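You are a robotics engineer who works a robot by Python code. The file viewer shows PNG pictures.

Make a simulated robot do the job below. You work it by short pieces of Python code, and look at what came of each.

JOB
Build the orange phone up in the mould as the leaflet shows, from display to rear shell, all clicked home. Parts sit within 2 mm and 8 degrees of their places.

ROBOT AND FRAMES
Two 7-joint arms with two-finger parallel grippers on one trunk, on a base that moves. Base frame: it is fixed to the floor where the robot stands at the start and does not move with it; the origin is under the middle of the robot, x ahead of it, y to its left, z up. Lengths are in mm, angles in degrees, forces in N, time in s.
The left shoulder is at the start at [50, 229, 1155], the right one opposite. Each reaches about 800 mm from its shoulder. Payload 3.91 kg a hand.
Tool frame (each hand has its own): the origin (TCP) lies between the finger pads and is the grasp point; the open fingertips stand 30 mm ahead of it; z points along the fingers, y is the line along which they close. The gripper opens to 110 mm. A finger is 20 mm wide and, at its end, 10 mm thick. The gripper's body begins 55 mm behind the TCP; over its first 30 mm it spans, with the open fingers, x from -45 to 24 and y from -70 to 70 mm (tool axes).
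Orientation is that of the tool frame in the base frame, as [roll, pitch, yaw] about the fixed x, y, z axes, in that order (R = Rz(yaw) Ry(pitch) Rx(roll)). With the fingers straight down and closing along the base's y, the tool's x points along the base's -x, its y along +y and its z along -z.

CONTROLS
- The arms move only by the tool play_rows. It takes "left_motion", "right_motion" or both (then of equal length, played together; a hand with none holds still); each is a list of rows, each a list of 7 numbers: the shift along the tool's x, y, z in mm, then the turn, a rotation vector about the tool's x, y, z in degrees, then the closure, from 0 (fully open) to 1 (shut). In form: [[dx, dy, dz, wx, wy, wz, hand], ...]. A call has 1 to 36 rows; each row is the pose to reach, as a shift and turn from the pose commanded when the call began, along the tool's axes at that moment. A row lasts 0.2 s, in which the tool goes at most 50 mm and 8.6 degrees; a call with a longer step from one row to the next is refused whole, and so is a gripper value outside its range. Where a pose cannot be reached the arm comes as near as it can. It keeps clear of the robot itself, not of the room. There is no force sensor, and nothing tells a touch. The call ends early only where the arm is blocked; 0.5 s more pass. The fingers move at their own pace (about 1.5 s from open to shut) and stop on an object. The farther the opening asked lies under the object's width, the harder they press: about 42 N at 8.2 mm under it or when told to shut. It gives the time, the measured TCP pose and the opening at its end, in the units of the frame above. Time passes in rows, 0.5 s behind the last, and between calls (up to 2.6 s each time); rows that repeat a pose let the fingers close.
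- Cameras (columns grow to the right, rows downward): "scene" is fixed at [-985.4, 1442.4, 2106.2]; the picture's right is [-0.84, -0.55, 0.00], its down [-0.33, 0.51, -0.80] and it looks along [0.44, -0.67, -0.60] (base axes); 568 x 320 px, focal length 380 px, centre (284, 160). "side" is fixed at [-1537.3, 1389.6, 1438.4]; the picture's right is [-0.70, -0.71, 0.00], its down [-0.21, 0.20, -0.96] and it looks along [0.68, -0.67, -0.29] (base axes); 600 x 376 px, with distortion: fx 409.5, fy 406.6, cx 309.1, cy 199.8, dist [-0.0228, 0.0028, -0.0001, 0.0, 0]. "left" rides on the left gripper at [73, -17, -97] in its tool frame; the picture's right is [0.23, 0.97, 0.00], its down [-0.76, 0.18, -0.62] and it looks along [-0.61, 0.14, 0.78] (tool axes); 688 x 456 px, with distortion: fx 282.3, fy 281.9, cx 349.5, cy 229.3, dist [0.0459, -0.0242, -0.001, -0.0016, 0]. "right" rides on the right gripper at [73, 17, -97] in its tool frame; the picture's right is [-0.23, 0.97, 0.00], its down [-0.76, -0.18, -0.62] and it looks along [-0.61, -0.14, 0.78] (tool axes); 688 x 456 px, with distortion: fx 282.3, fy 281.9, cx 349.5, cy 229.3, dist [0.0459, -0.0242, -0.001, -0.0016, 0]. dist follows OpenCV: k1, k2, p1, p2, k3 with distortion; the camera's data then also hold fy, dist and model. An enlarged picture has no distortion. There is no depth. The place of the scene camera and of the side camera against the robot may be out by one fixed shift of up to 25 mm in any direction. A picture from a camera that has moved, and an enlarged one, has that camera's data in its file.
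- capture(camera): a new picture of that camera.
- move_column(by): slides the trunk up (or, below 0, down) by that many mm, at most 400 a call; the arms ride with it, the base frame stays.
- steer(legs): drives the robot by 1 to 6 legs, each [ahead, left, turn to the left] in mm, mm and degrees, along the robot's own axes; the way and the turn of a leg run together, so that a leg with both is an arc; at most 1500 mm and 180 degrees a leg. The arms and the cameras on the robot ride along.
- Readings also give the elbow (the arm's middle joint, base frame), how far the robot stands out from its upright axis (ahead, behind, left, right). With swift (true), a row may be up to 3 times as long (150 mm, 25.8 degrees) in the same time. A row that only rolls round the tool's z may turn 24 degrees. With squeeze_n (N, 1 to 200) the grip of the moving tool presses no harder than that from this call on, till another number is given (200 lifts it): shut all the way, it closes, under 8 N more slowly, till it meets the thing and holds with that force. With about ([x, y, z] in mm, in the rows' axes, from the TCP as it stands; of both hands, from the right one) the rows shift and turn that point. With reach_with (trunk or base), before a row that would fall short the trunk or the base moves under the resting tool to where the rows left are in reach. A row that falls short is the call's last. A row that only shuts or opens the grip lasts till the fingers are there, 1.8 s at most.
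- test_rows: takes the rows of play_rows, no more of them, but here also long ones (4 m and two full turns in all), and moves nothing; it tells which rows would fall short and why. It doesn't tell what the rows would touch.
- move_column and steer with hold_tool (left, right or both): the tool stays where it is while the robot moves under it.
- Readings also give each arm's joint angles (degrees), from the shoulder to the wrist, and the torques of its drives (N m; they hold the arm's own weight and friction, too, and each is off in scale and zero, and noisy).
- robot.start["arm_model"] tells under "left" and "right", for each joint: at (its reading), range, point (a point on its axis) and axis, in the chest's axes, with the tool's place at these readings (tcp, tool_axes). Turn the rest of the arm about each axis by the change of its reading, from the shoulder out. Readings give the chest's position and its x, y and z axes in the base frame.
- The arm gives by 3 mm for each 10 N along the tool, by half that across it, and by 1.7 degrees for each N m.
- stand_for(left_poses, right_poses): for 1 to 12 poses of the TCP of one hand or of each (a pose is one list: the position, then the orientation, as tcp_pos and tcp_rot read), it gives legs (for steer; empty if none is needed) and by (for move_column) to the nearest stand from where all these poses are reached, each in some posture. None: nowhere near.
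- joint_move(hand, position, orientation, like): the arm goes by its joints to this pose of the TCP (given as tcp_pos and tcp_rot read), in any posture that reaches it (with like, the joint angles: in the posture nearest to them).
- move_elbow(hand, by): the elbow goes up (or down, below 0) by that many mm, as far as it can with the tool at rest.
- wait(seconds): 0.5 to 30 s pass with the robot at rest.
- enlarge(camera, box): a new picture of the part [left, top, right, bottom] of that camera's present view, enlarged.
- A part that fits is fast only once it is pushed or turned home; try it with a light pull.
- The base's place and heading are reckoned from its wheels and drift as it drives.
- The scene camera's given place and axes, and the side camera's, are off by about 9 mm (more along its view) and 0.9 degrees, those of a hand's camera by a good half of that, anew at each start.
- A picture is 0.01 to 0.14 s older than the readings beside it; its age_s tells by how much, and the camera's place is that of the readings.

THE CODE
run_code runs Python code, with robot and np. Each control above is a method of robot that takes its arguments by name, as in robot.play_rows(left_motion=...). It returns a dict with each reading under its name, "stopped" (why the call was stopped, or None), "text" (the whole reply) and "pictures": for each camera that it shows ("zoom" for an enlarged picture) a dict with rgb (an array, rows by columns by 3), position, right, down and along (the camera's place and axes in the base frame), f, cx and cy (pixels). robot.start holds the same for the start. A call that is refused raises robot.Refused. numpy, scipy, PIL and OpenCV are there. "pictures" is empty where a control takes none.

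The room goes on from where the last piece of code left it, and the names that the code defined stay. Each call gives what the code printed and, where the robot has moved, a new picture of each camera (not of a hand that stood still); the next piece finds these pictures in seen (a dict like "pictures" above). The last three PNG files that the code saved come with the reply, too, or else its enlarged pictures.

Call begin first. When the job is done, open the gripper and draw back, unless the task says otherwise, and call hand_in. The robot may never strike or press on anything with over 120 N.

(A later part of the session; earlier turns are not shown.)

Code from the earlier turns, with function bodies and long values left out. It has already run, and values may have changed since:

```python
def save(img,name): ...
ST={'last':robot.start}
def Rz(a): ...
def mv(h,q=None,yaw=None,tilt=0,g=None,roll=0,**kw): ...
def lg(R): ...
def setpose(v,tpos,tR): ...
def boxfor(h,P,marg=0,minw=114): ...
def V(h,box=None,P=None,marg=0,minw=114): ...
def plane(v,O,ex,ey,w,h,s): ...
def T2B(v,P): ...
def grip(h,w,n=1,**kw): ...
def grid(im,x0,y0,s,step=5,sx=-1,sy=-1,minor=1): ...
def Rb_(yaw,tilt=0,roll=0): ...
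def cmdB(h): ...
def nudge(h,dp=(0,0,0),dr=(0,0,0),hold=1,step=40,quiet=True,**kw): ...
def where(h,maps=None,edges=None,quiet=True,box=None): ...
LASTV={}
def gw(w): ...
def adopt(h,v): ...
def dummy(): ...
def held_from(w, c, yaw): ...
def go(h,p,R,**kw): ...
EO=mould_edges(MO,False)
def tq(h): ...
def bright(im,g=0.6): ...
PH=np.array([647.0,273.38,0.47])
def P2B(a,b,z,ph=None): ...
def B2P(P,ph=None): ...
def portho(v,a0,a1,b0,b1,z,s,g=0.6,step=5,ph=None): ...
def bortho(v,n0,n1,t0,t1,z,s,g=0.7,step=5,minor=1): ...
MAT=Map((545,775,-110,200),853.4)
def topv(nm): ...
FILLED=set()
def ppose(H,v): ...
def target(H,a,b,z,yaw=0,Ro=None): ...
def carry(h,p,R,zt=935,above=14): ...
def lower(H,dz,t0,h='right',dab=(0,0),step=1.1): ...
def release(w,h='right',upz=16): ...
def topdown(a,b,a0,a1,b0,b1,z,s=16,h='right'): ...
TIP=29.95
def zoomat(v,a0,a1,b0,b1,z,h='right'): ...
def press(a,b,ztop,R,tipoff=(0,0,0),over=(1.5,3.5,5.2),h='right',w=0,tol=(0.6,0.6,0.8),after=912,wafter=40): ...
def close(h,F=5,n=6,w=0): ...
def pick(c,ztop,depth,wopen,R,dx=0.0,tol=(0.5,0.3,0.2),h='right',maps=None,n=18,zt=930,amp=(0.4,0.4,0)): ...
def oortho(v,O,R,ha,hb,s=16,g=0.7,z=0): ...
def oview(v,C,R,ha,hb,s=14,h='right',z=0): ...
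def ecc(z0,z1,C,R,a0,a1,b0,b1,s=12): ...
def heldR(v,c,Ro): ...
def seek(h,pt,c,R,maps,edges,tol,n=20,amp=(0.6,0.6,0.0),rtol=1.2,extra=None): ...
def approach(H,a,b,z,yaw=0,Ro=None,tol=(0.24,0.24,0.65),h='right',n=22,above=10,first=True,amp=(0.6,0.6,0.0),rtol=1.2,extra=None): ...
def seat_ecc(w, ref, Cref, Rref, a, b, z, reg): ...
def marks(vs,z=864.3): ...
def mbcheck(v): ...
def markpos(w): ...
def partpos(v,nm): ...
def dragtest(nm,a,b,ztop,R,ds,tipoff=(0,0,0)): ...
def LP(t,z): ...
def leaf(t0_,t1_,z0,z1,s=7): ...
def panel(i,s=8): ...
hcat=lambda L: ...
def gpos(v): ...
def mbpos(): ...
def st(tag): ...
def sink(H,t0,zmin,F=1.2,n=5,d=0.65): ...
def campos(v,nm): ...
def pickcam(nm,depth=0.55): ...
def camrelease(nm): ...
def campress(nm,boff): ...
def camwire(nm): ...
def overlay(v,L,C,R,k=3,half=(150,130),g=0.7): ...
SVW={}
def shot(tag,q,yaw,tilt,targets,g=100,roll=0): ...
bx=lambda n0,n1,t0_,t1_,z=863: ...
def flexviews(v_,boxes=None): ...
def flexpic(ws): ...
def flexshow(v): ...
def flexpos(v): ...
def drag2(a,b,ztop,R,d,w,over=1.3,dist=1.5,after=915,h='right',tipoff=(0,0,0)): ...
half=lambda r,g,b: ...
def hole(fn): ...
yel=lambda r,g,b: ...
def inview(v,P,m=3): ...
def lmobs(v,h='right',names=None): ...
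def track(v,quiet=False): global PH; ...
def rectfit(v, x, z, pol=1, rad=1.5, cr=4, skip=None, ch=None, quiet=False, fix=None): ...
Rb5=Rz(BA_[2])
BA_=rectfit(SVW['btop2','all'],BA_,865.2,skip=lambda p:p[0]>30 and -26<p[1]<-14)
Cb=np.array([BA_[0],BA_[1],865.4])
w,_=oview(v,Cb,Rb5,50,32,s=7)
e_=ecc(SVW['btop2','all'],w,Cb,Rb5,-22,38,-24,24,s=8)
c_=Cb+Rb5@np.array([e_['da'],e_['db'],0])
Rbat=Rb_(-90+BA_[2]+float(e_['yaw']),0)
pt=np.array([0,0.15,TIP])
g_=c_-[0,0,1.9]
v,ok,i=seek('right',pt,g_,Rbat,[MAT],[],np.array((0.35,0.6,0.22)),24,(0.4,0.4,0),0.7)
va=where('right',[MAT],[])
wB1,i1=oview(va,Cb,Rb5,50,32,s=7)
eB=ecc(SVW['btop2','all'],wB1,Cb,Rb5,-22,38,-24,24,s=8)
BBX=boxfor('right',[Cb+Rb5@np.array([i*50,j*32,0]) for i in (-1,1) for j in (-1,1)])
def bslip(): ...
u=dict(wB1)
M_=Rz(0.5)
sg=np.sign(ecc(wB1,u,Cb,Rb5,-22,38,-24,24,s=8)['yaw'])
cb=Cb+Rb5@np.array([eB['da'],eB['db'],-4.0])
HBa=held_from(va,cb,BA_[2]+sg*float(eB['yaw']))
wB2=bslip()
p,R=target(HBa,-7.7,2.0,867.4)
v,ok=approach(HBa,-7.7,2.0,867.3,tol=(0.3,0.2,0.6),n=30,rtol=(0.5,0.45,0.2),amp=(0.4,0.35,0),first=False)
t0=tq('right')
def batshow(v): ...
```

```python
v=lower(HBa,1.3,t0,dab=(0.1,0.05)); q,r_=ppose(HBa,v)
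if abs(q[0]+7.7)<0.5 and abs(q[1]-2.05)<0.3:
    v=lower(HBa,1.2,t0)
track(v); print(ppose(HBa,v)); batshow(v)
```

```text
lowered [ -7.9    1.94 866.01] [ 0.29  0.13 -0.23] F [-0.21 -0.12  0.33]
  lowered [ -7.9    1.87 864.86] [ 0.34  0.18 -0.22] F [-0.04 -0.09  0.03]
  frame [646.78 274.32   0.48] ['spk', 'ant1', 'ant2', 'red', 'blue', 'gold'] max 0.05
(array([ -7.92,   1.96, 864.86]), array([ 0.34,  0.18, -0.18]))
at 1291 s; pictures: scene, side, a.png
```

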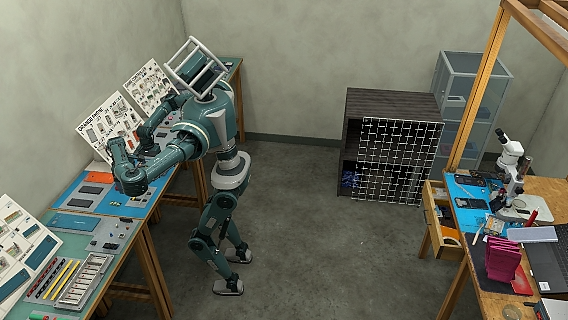

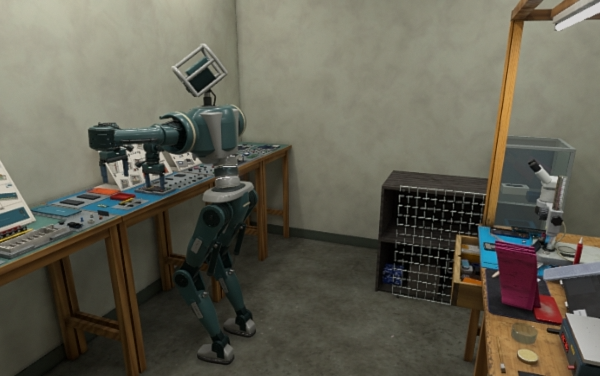

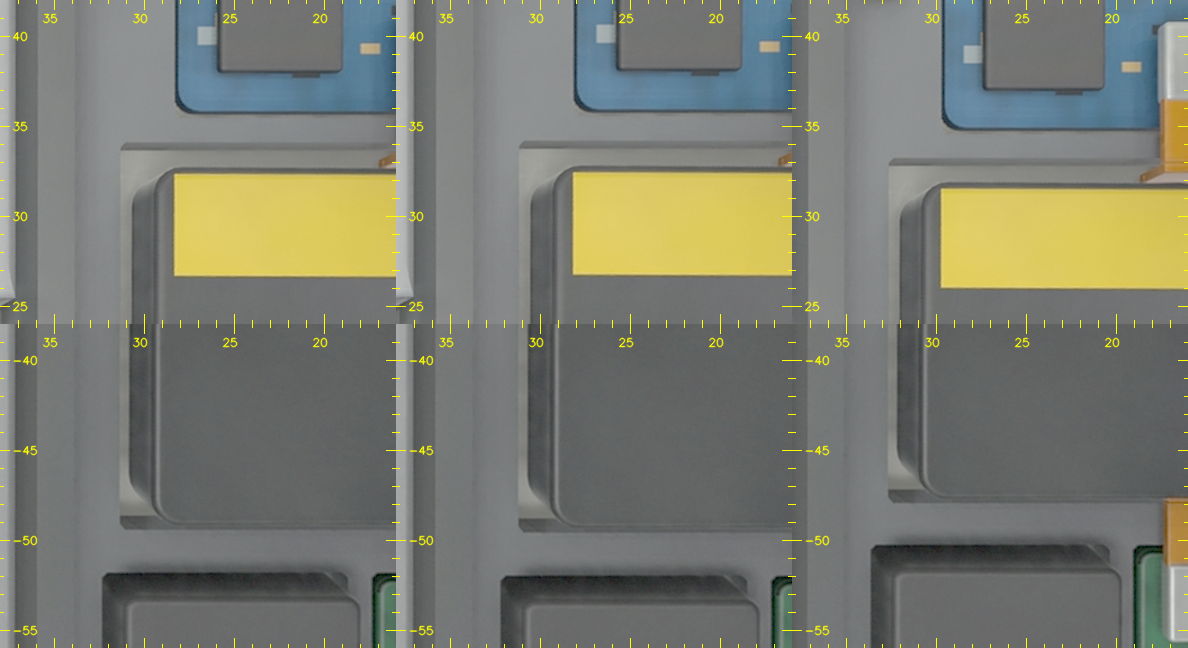

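```python
v=lower(HBa,0.4,t0); wB2=bslip()
release(84.5); FILLED.add('bat')
v=where('right',[MAT],EO); track(v)
w=zoomat(v,-50,44,-30,33,867.9); print(seat_ecc(w,SVW['btop2','all'],Cb,Rb5,-7.7,2.0,867.87,(-22,38,-24,24)))
save(portho(w,-60,50,-38,38,867.87,8),'a.png')
```

```text
lowered [ -7.94   2.01 864.64] [ 0.35  0.17 -0.17] F [-0.25 -0.5   2.37]
  slip {'da': 0.0, 'db': 0.01, 'yaw': 0.0, 'sa': 1.000100016593933, 'sb': 0.9997000098228455, 'cc': 0.99} 79.6
  frame [646.64 274.33   0.56] ['spk', 'mot', 'jack', 'ant1', 'ant2', 'red', 'blue', 'gold'] max 0.10
{'da': np.float64(0.09), 'db': np.float64(-0.18), 'yaw': np.float32(-0.25), 'sa': np.float32(1.0043), 'sb': np.float32(1.0038), 'cc': 0.98}
at 1294 s; pictures: scene, right, side, a.png
```

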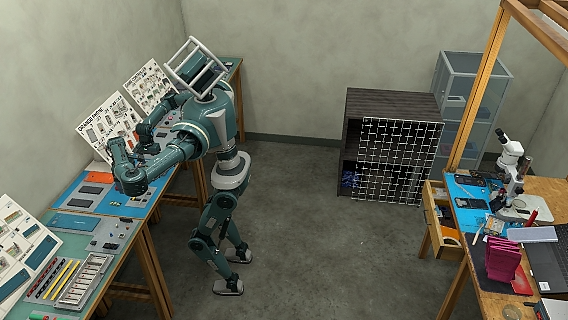

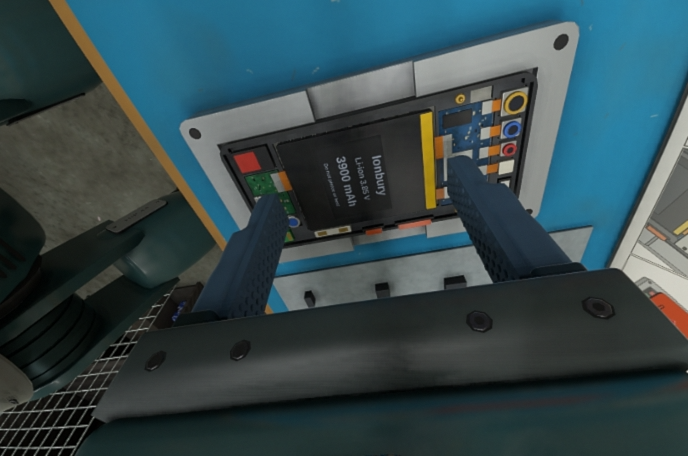

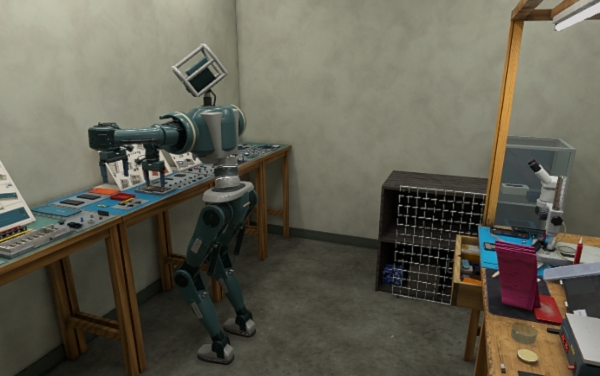

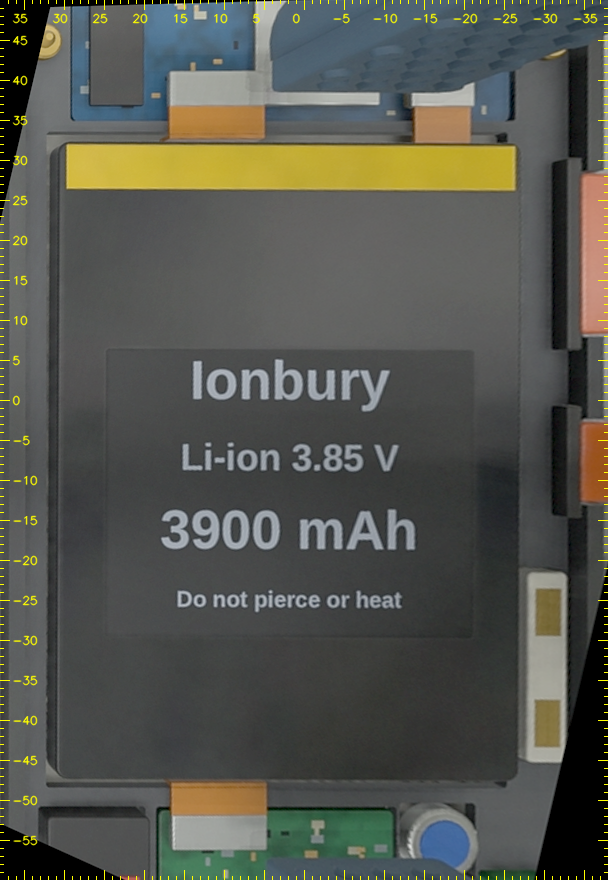

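```python
def batpos(v):
    w=zoomat(v,-32,34,-26,30,867.9); return {k:float(x) for k,x in seat_ecc(w,SVW['btop2','all'],Cb,Rb5,-7.7,2.0,867.87,(-22,14,-22,22)).items()}
R90=Rb_(PH[2]-90,0)
v=press(-7.7,2.0,867.9,R90,w=30,over=(1.5,3.5,5.5,7),wafter=100,after=915); print(batpos(v))
for d in ((0,-1),(0,1)):
    v=drag2(-7.7,2.0,868.2,R90,np.array(d,float),30,dist=3.0); grip('right',100,3); print(d,batpos(v))
dummy()
```

```text
press 1.5 [ -6.9    1.62 868.08] F [-0.82 -0.98  6.37]
  press 3.5 [ -6.87   1.57 867.98] F [-0.89 -1.66  9.64]
  press 5.5 [ -6.84   1.7  867.92] F [-1.03 -2.07 11.44]
  press 7.0 [ -6.76   1.74 867.85] F [-1.6  -3.18 16.  ]
  frame [646.96 273.97   0.65] ['spk', 'mot', 'jack', 'ant1', 'ant2', 'red', 'blue', 'gold'] max 0.10
{'da': 0.06, 'db': -0.0, 'yaw': -0.23999999463558197, 'sa': 1.003499984741211, 'sb': 1.0039000511169434, 'cc': 0.99}
  dragged [ -6.6    0.38 868.14] by [ 0.29 -1.66  0.03] F [0.27 3.11 1.38]
  frame [647.14 273.51   0.52] ['spk', 'mot', 'ant2', 'ear', 'red', 'blue', 'gold'] max 0.08
(0, -1) {'da': 0.06, 'db': 0.05, 'yaw': -0.25999999046325684, 'sa': 1.0033999681472778, 'sb': 1.0037000179290771, 'cc': 0.99}
  dragged [ -7.67   4.7  868.13] by [-0.15  2.33  0.02] F [ 0.12 -2.12  3.39]
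  frame [646.62 274.35   0.51] ['spk', 'ant2', 'ear', 'red', 'blue', 'gold'] max 0.14
(0, 1) {'da': 0.07, 'db': 0.17, 'yaw': -0.23000000417232513, 'sa': 1.0016000270843506, 'sb': 1.0023000240325928, 'cc': 0.99}
at 1323 s; pictures: scene, right, side
```

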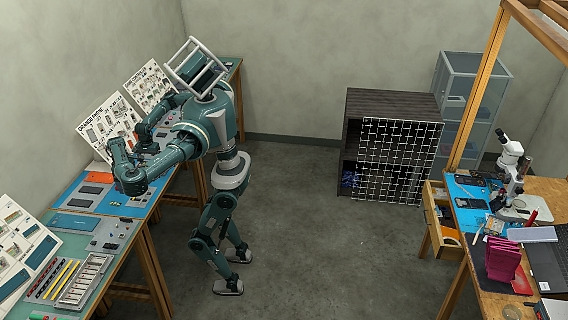

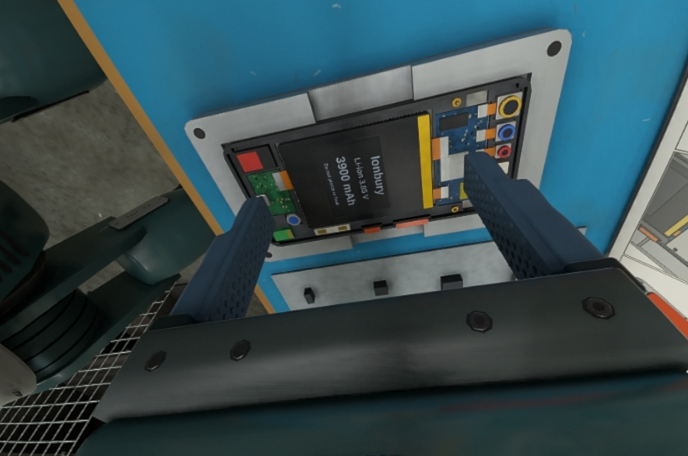

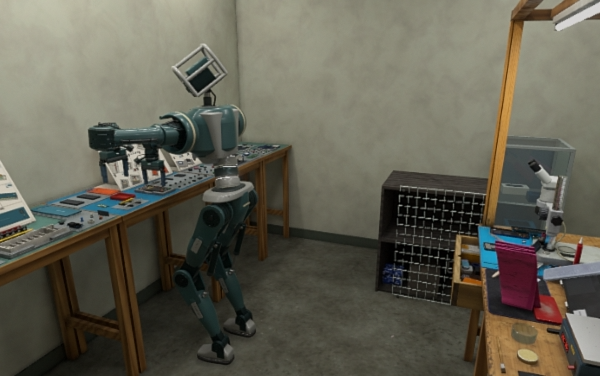

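```python
go('right',cmdB('right')[0]+[0,0,15],cmdB('right')[1],quiet=True)
R0_=Rb_(PH[2],0)
go('right',P2B(40,-17,930),R0_,g=1.0,quiet=True)
for a_,b_ in ((44.5,-17),(52.2,-3.2),(52.2,18)):
    v=press(a_,b_,866.5,R0_,over=(2.5,5.0),wafter=None,after=908,tol=(0.5,0.6,0.8))
im=topdown(52,0,26,82,-42,42,866,s=14); save(im,'a.png'); print(markpos(zoomat(LASTV['right'],32,66,-35,35,864.3)))
```

```text
press 2.5 [ 43.98 -16.68 866.57] F [-0.51 -0.74  6.55]
  press 5.0 [ 43.98 -16.67 866.51] F [-0.87 -1.47 10.29]
  frame [646.66 274.18   0.47] ['ant2', 'red', 'blue', 'gold'] max 0.02
  press 2.5 [ 52.32  -3.01 866.35] F [-0.13 -1.06  4.53]
  press 5.0 [ 52.31  -3.04 866.19] F [-1.02 -0.47  9.38]
  frame [646.77 273.87   0.28] ['ant2', 'gold'] max 0.05
  press 2.5 [ 52.02  17.68 866.19] F [-1.46 -2.04  8.49]
  press 5.0 [ 52.09  17.82 865.98] F [-0.91 -1.91 10.52]
  frame [646.87 274.     0.35] ['ant2', 'ear'] max 0.02
  frame [646.91 274.01   0.32] ['ear', 'red', 'blue', 'gold'] max 0.04
[ 49.42  11.39  43.7  -24.61]
at 1352 s; pictures: scene, right, side, a.png
```

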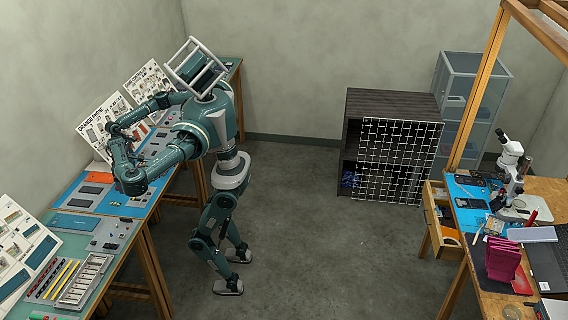

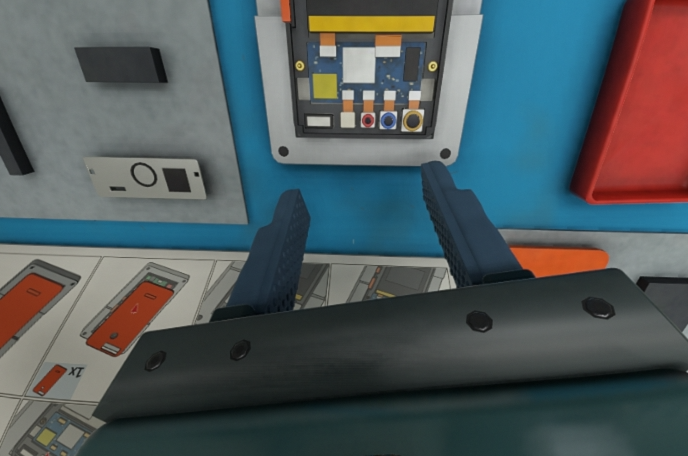

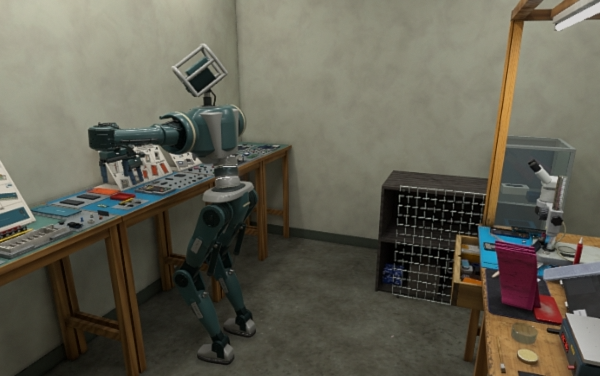

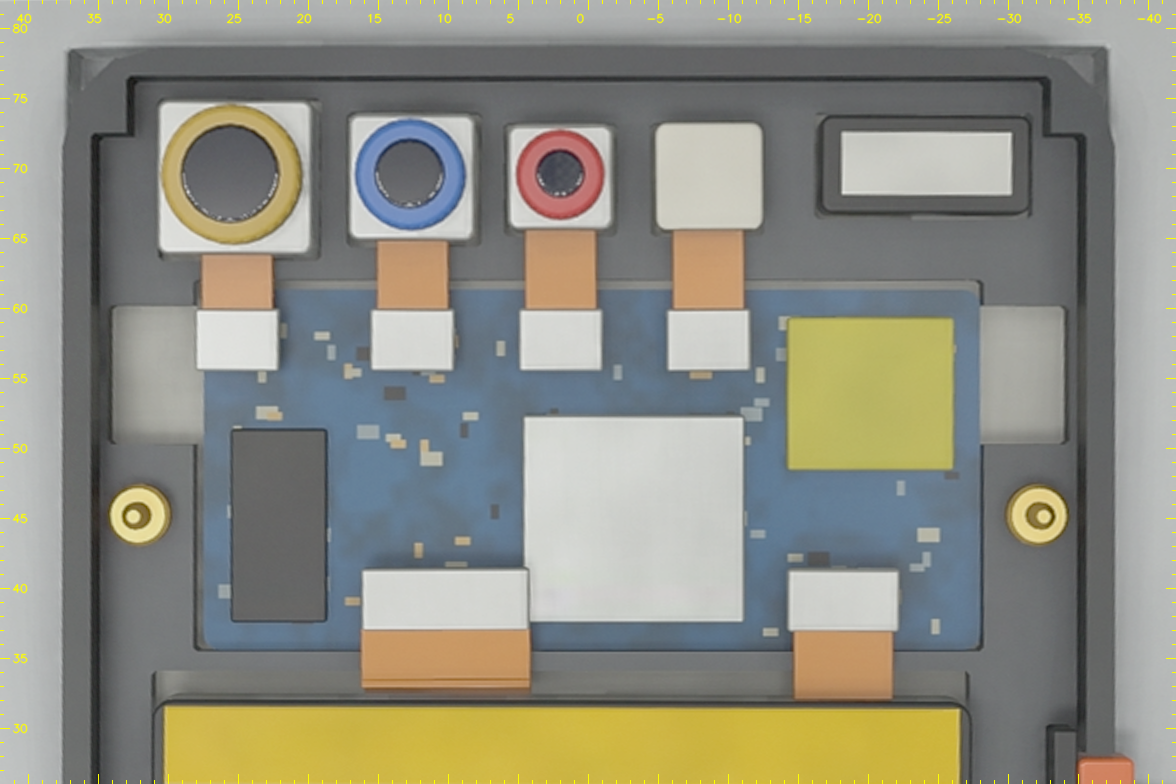

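```python
v=LASTV['right']; PINT=[zoomat(v,40,50,s_*32-5,s_*32+5,867) for s_ in (1,-1)]; PH_T=PH.copy()
mv('right',(680,275,915),0,15,g=gw(110),hold=2,quiet=True); v=where('right',[MAT],EO); track(v); adopt('right',v)
PINS=[zoomat(v,40,50,s_*32-5,s_*32+5,867) for s_ in (1,-1)]
Rp_=Rz(PH[2])
ims=[grid(bright(plane(w,P2B(45.2,s_*32+5,871),-Rp_[:,1],(0,0,-1),10,8,50),0.6),s_*32+5,871,50) for w,s_ in zip(PINS,(1,-1))]
ims2=[portho(w,41.2,49.2,s_*32-5,s_*32+5,866.7,50,ph=PH_T) for w,s_ in zip(PINT,(1,-1))]
save(np.vstack([np.hstack(ims),np.hstack(ims2)]),'a.png'); print(v['pos'],B2P(v['pos']))
mv('right',(690,200,945),13,-12,quiet=True)
PT={'all':bx(730,768,96,178,862),'l':bx(735,762,158,176,862),'r':bx(735,762,98,116,862),'m':bx(735,762,124,150,862)}
v=shot('ptop',(770,137,935),13,-21,PT,g=110)
save(bortho(SVW['ptop','all'],728,770,96,178,862.2,15),'b.png')
```

```text
frame [646.76 274.01   0.34] ['ant2', 'ear', 'red', 'blue', 'gold'] max 0.19
[581.09 288.47 987.04] [-65.58  14.85 987.04]
ptop True [768.16 134.83 934.79] [ 729.49  137.92 1052.46]
at 1356 s; pictures: scene, right, side, a.png, b.png
```

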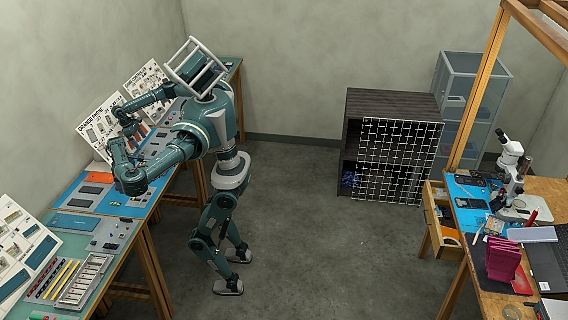

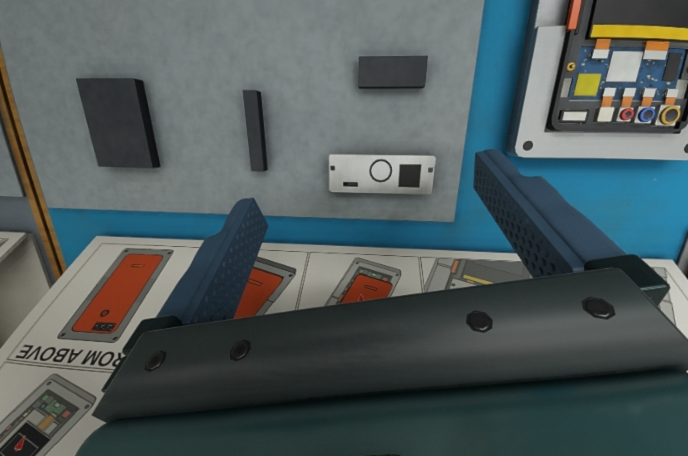

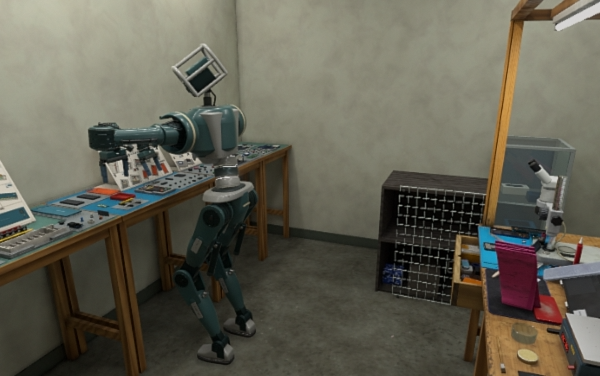

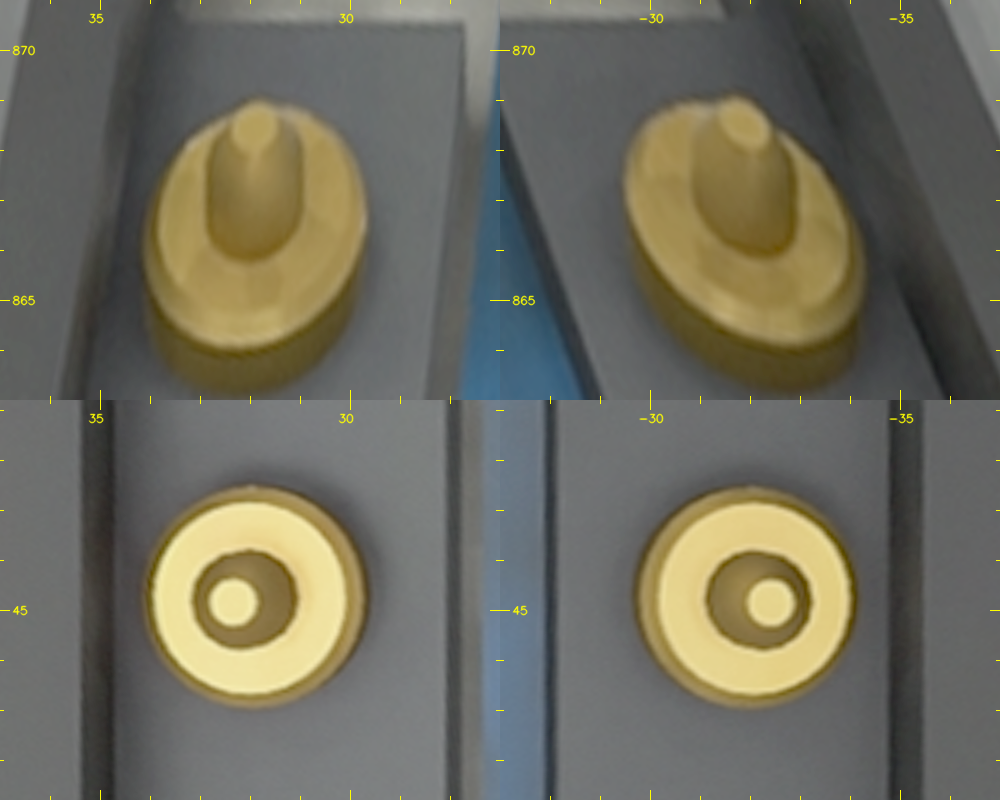

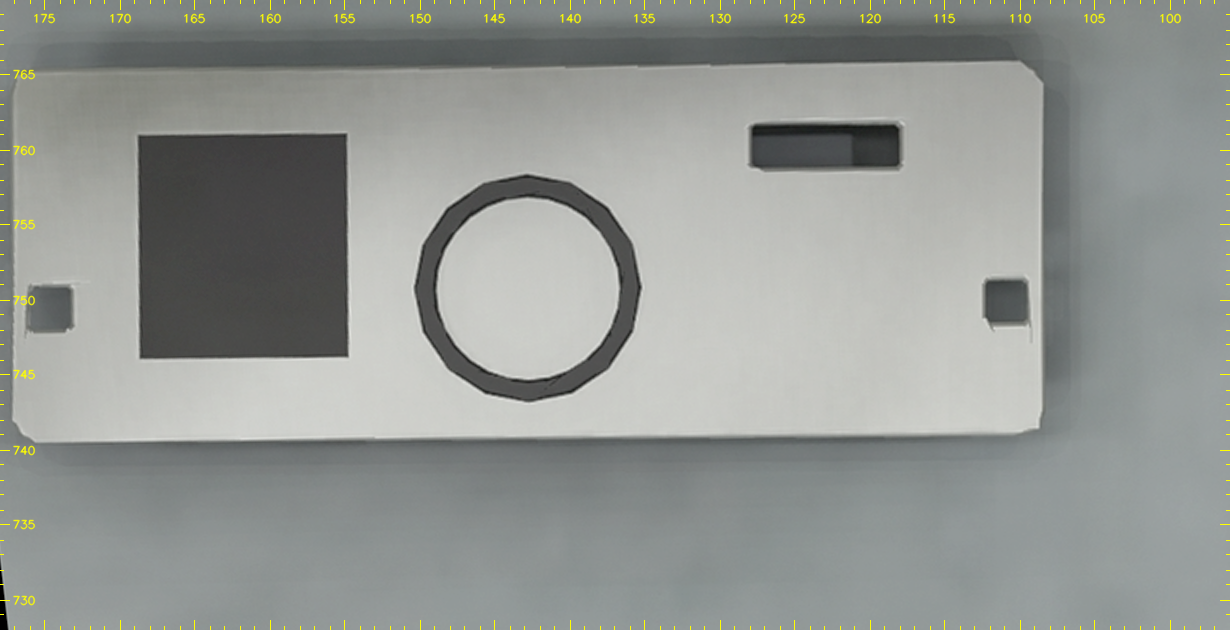

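```python
mv('right',(735,137,935),0,0,quiet=True)
v=shot('pside',(722,128,905),0,32,PT,g=110)
Rq=Rz(0.45); Cp=np.array([753.2,142.78,861.4])
def vface(w,a_,b1,z1,wd,ht,s): return grid(bright(plane(w,Cp+Rq@np.array([a_,b1,z1]),-Rq[:,1],(0,0,-1),wd,ht,s),0.7),b1,z1,s)
save(np.vstack([np.hstack([vface(SVW['pside','m'],-12.45,12,5,15,10,40),vface(SVW['pside','m'],-2.4-7.5,7.5,5,15,10,40)]),np.hstack([vface(SVW['pside','m'],-2.4,10,7,20,14,30),vface(SVW['pside','all'],-12.45,38,7,60,42,10)])]),'a.png')
```

```text
pside True [722.82 129.57 905.64] [606.27 141.85 945.83]
at 1359 s; pictures: scene, right, side, a.png
```

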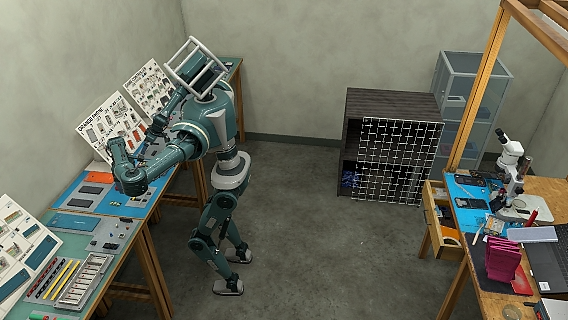

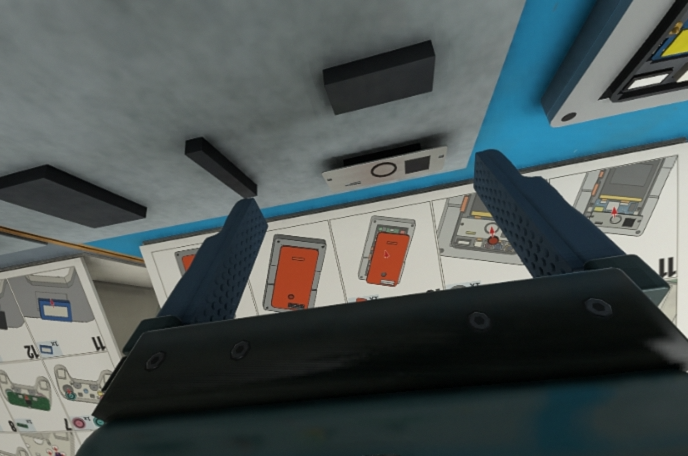

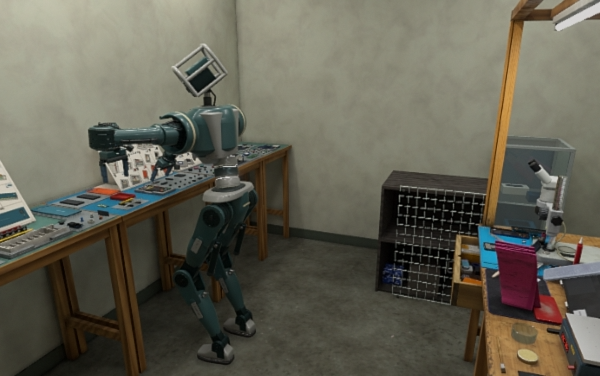

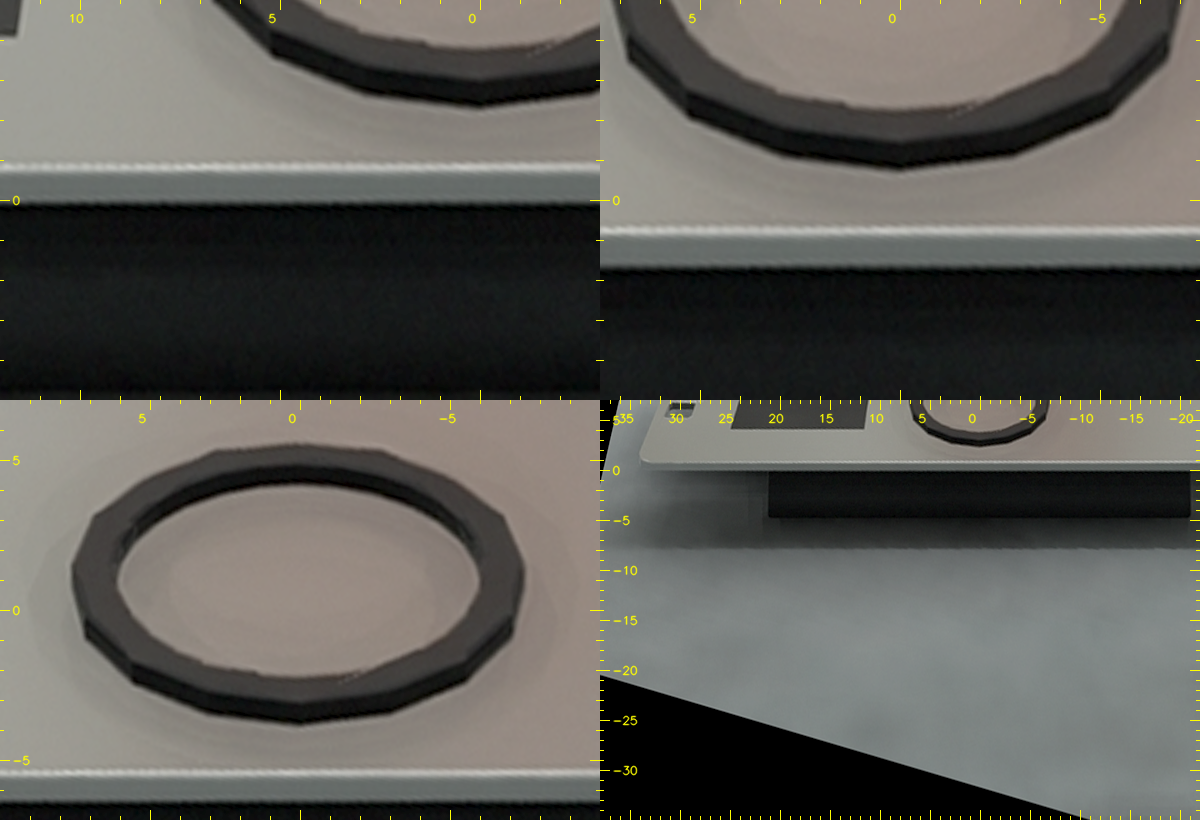

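```python
PL=rectfit(SVW['ptop','all'],(753.2,142.78,0.45,24.9,68.7),862.3,pol=-1,cr=3,rad=1.0)
Cp=np.array([PL[0],PL[1],862.35]); Rq=Rz(PL[2]); Rpl=Rb_(-90+PL[2],0)
mv('right',(715,135,940),0,0,g=gw(32),quiet=True); mv('right',(725,135,940),-90,0,quiet=True)
v=pick(Cp[:2],862.35,1.4,32,Rpl,dx=12.3,tol=(0.35,0.6,0.2),n=24)
wP0,im=oview(v,Cp,Rq,17,38,s=14); save(im,'a.png')
PREG=(-11,11,-5,33)
print(ecc(SVW['ptop','all'],wP0,Cp,Rq,*PREG,s=10))
```

```text
rect [753.17 142.81   0.5   24.74  68.54] n [22, 22, 8, 8] med 0.023
  hover [752.86 129.78 897.86] e [ 0.27  0.73 -0.96] [-0.18  0.28 -0.07] w 32.0
  at 9 [752.73 130.9  890.8 ] e [ 0.15 -0.51  0.05] [-0.23  0.29  0.42] depth 1.45
{'da': np.float64(0.01), 'db': np.float64(0.01), 'yaw': np.float32(-0.06), 'sa': np.float32(0.998), 'sb': np.float32(1.0062), 'cc': 0.96}
at 1371 s; pictures: scene, right, side, a.png
```

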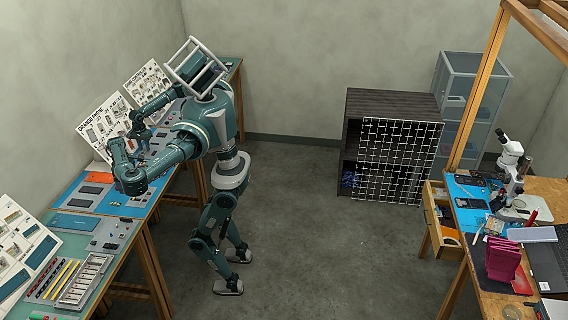

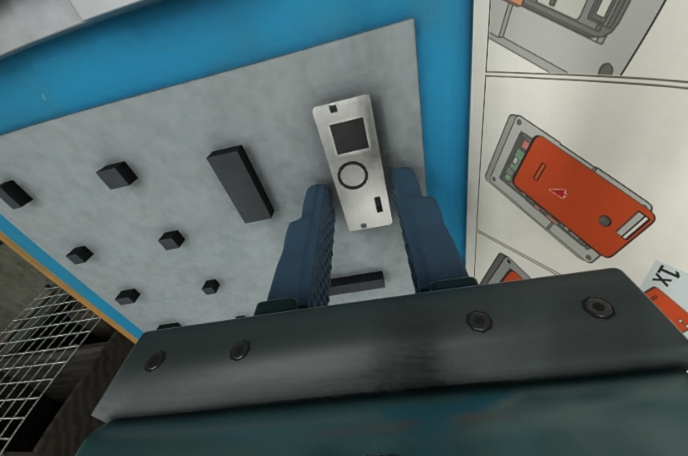

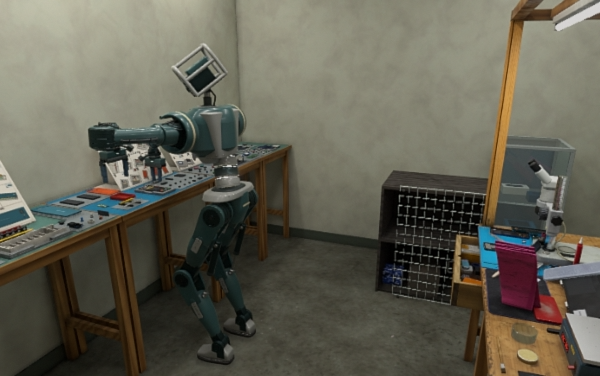

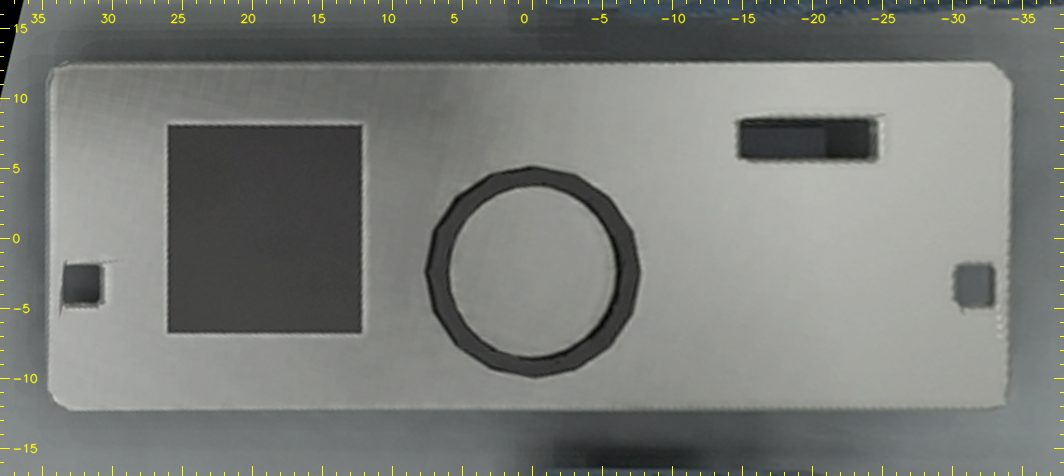

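```python
close('right',7); va=where('right',[MAT],[]); wP1,i1=oview(va,Cp,Rq,17,38,s=12); eP=ecc(wP0,wP1,Cp,Rq,*PREG,s=10); print(eP,va['T'])
PBX=boxfor('right',[Cp+Rq@np.array([i*17,j*38,0]) for i in (-1,1) for j in (-1,1)])
def pslip():
    w=V('right',PBX); setpose(w,va['T'],va['TR']); print('  slip',{k:round(float(x),4) for k,x in ecc(wP1,w,Cp,Rq,*PREG,s=10).items()},ST['last']['right_grip_width']); return w
nudge('right',(0,0,2.5),step=1.3); wP2=pslip()
nudge('right',(0,0,0),hold=6); wP2=pslip()
save(np.vstack([i1,oortho(wP2,Cp,Rq,17,38,s=12)]),'a.png')
```

```text
closed w 24.9
{'da': np.float64(-0.38), 'db': np.float64(0.01), 'yaw': np.float32(0.01), 'sa': np.float32(0.9996), 'sb': np.float32(0.9999), 'cc': 1.0} [752.66 130.96 890.71]
  slip {'da': 0.0, 'db': -0.0, 'yaw': -0.01, 'sa': 1.0001, 'sb': 0.9999, 'cc': 1.0} 24.9
  slip {'da': 0.0, 'db': -0.0, 'yaw': 0.0, 'sa': 0.9998, 'sb': 1.0, 'cc': 1.0} 24.9
at 1376 s; pictures: scene, right, side, a.png
```

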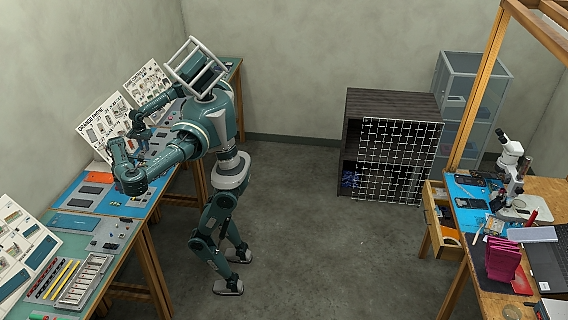

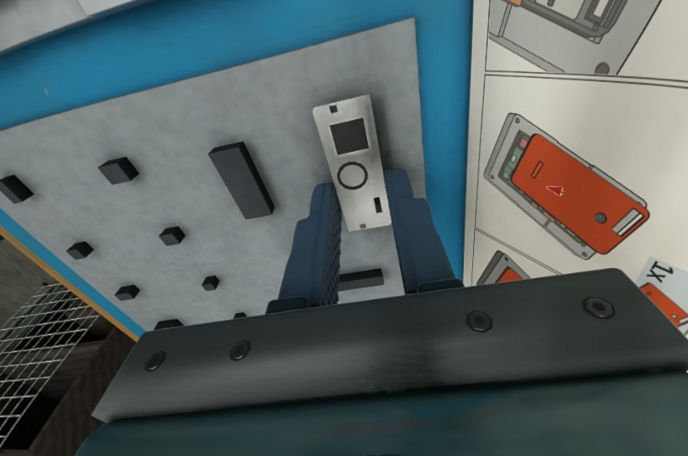

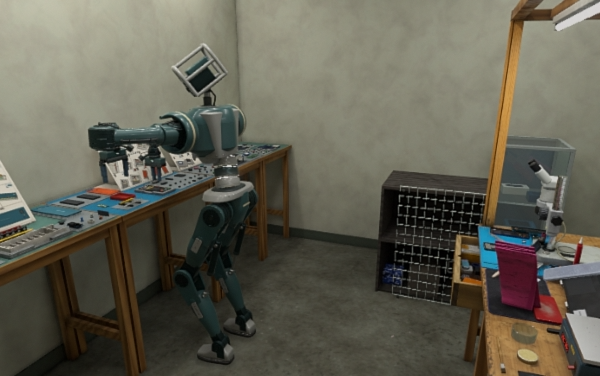

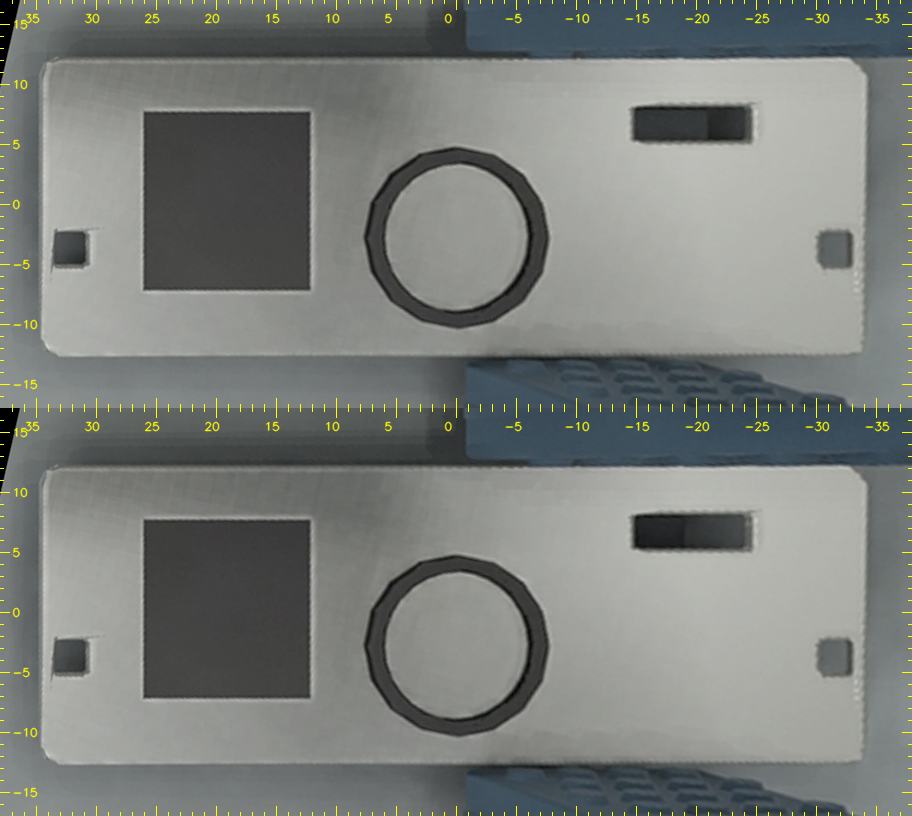

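```python
nudge('right',(0,0,8),step=3)
cp=Cp+Rq@np.array([eP['da'],eP['db'],-1.0]); HP=held_from(va,cp,PL[2]); print(HP[0])
v,ok=approach(HP,48.75,0,870.9,tol=(0.25,0.22,0.6),n=30,rtol=(0.5,0.8,0.3),amp=(0.35,0.6,0))
e=ppose(HP,v)[0][:2]-[48.75,0]
if abs(e).max()>0.28: v,ok=approach(HP,48.75,0,870.9,tol=(0.25,0.22,0.6),n=30,rtol=(0.5,0.8,0.3),amp=(0.35,0.6,0),first=False)
t0=tq('right'); pslip()
def plshow(v):
    z=ppose(HP,v)[0][2]
    w1=zoomat(v,38,54,24,38,868); w2=zoomat(v,38,54,-38,-24,868)
    save(np.vstack([np.hstack([portho(w1,39,52,26,39,q,26),portho(w2,39,52,-39,-26,q,26)]) for q in (z+1,868.5)]),'a.png')
plshow(v)
```

```text
[11.72  0.11 29.41]
  frame [646.9  274.06   0.34] ['spk', 'mot', 'jack', 'ant1', 'ant2', 'red', 'blue', 'gold'] max 0.12
  aligned 5 [ 48.95   0.05 870.81] [ 0.1  -0.26 -0.08] PH [646.91 274.1    0.35]
  slip {'da': 0.0, 'db': 0.01, 'yaw': 0.02, 'sa': 1.0008, 'sb': 0.999, 'cc': 0.99} 24.9
at 1384 s; pictures: scene, right, side, a.png
```

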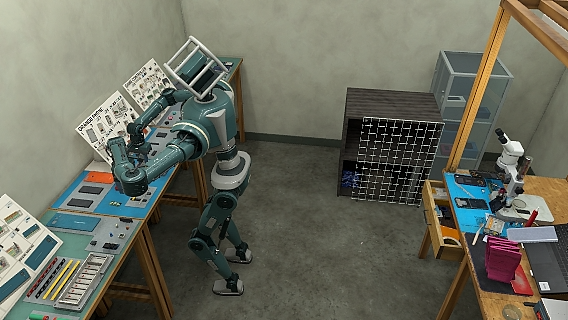

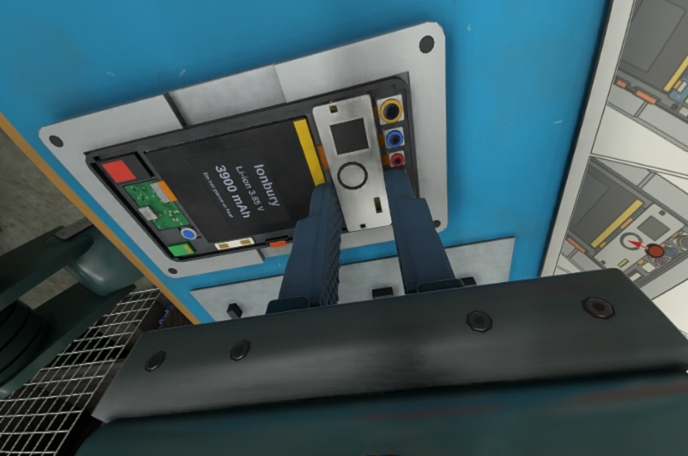

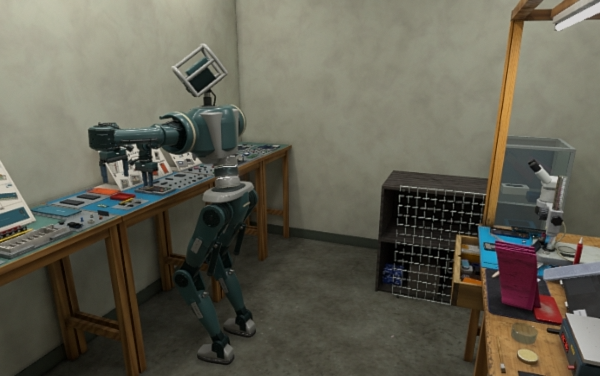

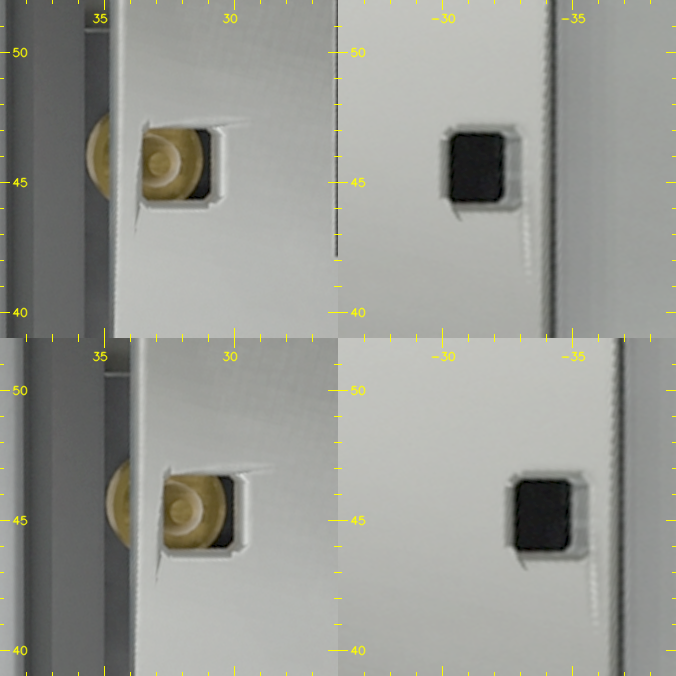

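```python
v=lower(HP,1.4,t0,dab=(-0.15,0))
v=sink(HP,t0,868.3,F=0.9,n=3,d=0.55); track(v); print(ppose(HP,v)); plshow(v)
```

```text
lowered [ 49.08  -0.1  869.82] [ 0.09 -0.26 -0.1 ] F [-0.46 -0.56  1.08]
  lowered [ 49.04  -0.02 868.96] [ 0.1  -0.25 -0.07] F [-0.42 -0.23  1.25]
  frame [646.93 274.12   0.37] ['spk', 'mot', 'jack', 'ant1', 'ant2', 'red', 'blue', 'gold'] max 0.14
(array([ 49.02,  -0.05, 868.96]), array([ 0.1 , -0.25, -0.08]))
at 1385 s; pictures: scene, side, a.png
```

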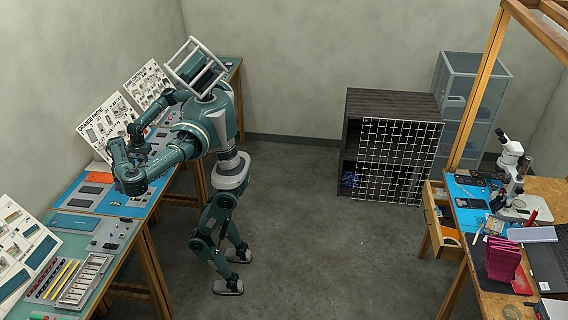

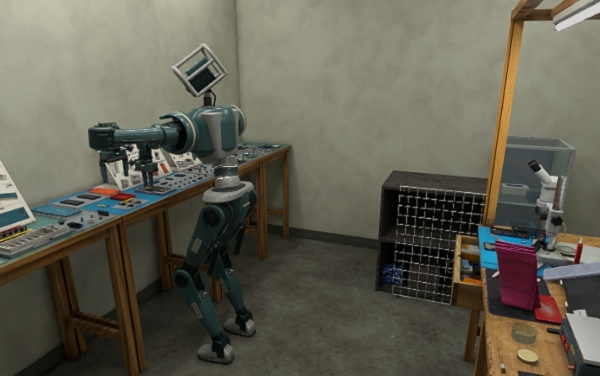

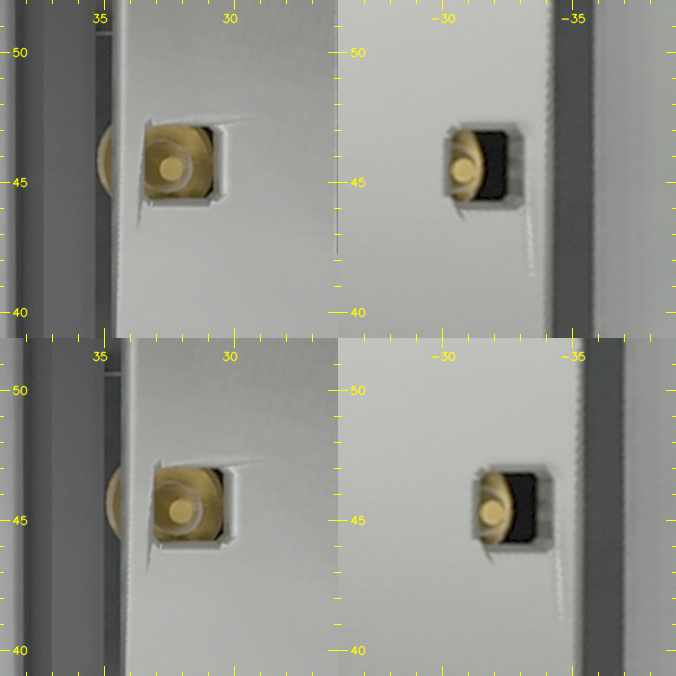

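```python
v=lower(HP,0.5,t0,dab=(-0.15,0)); track(v); q=ppose(HP,v)[0]; print(q)
if abs(q[0]-48.75)<0.45 and abs(q[1])<0.35:
    release(29.5)
    v=where('right',[MAT],EO); track(v)
    w=zoomat(v,33,64,-37,37,867.6); save(portho(w,28,78,-40,40,867.6,14),'a.png')
    print(seat_ecc(w,SVW['ptop','all'],Cp,Rq,48.75,0,867.6,PREG))
else: plshow(v)
```

```text
lowered [ 49.02  -0.06 868.96] [ 0.07 -0.24 -0.09] F [-0.33 -0.18  0.77]
  frame [646.92 274.13   0.36] ['spk', 'mot', 'jack', 'ant1', 'ant2', 'red', 'blue', 'gold'] max 0.16
[ 49.02  -0.06 868.96]
  frame [646.76 274.11   0.34] ['spk', 'mot', 'jack', 'ant1', 'ant2', 'red', 'blue', 'gold'] max 0.10
{'da': np.float64(0.21), 'db': np.float64(-0.14), 'yaw': np.float32(-0.06), 'sa': np.float32(1.0015), 'sb': np.float32(1.0074), 'cc': 0.96}
at 1389 s; pictures: scene, right, side, a.png
```

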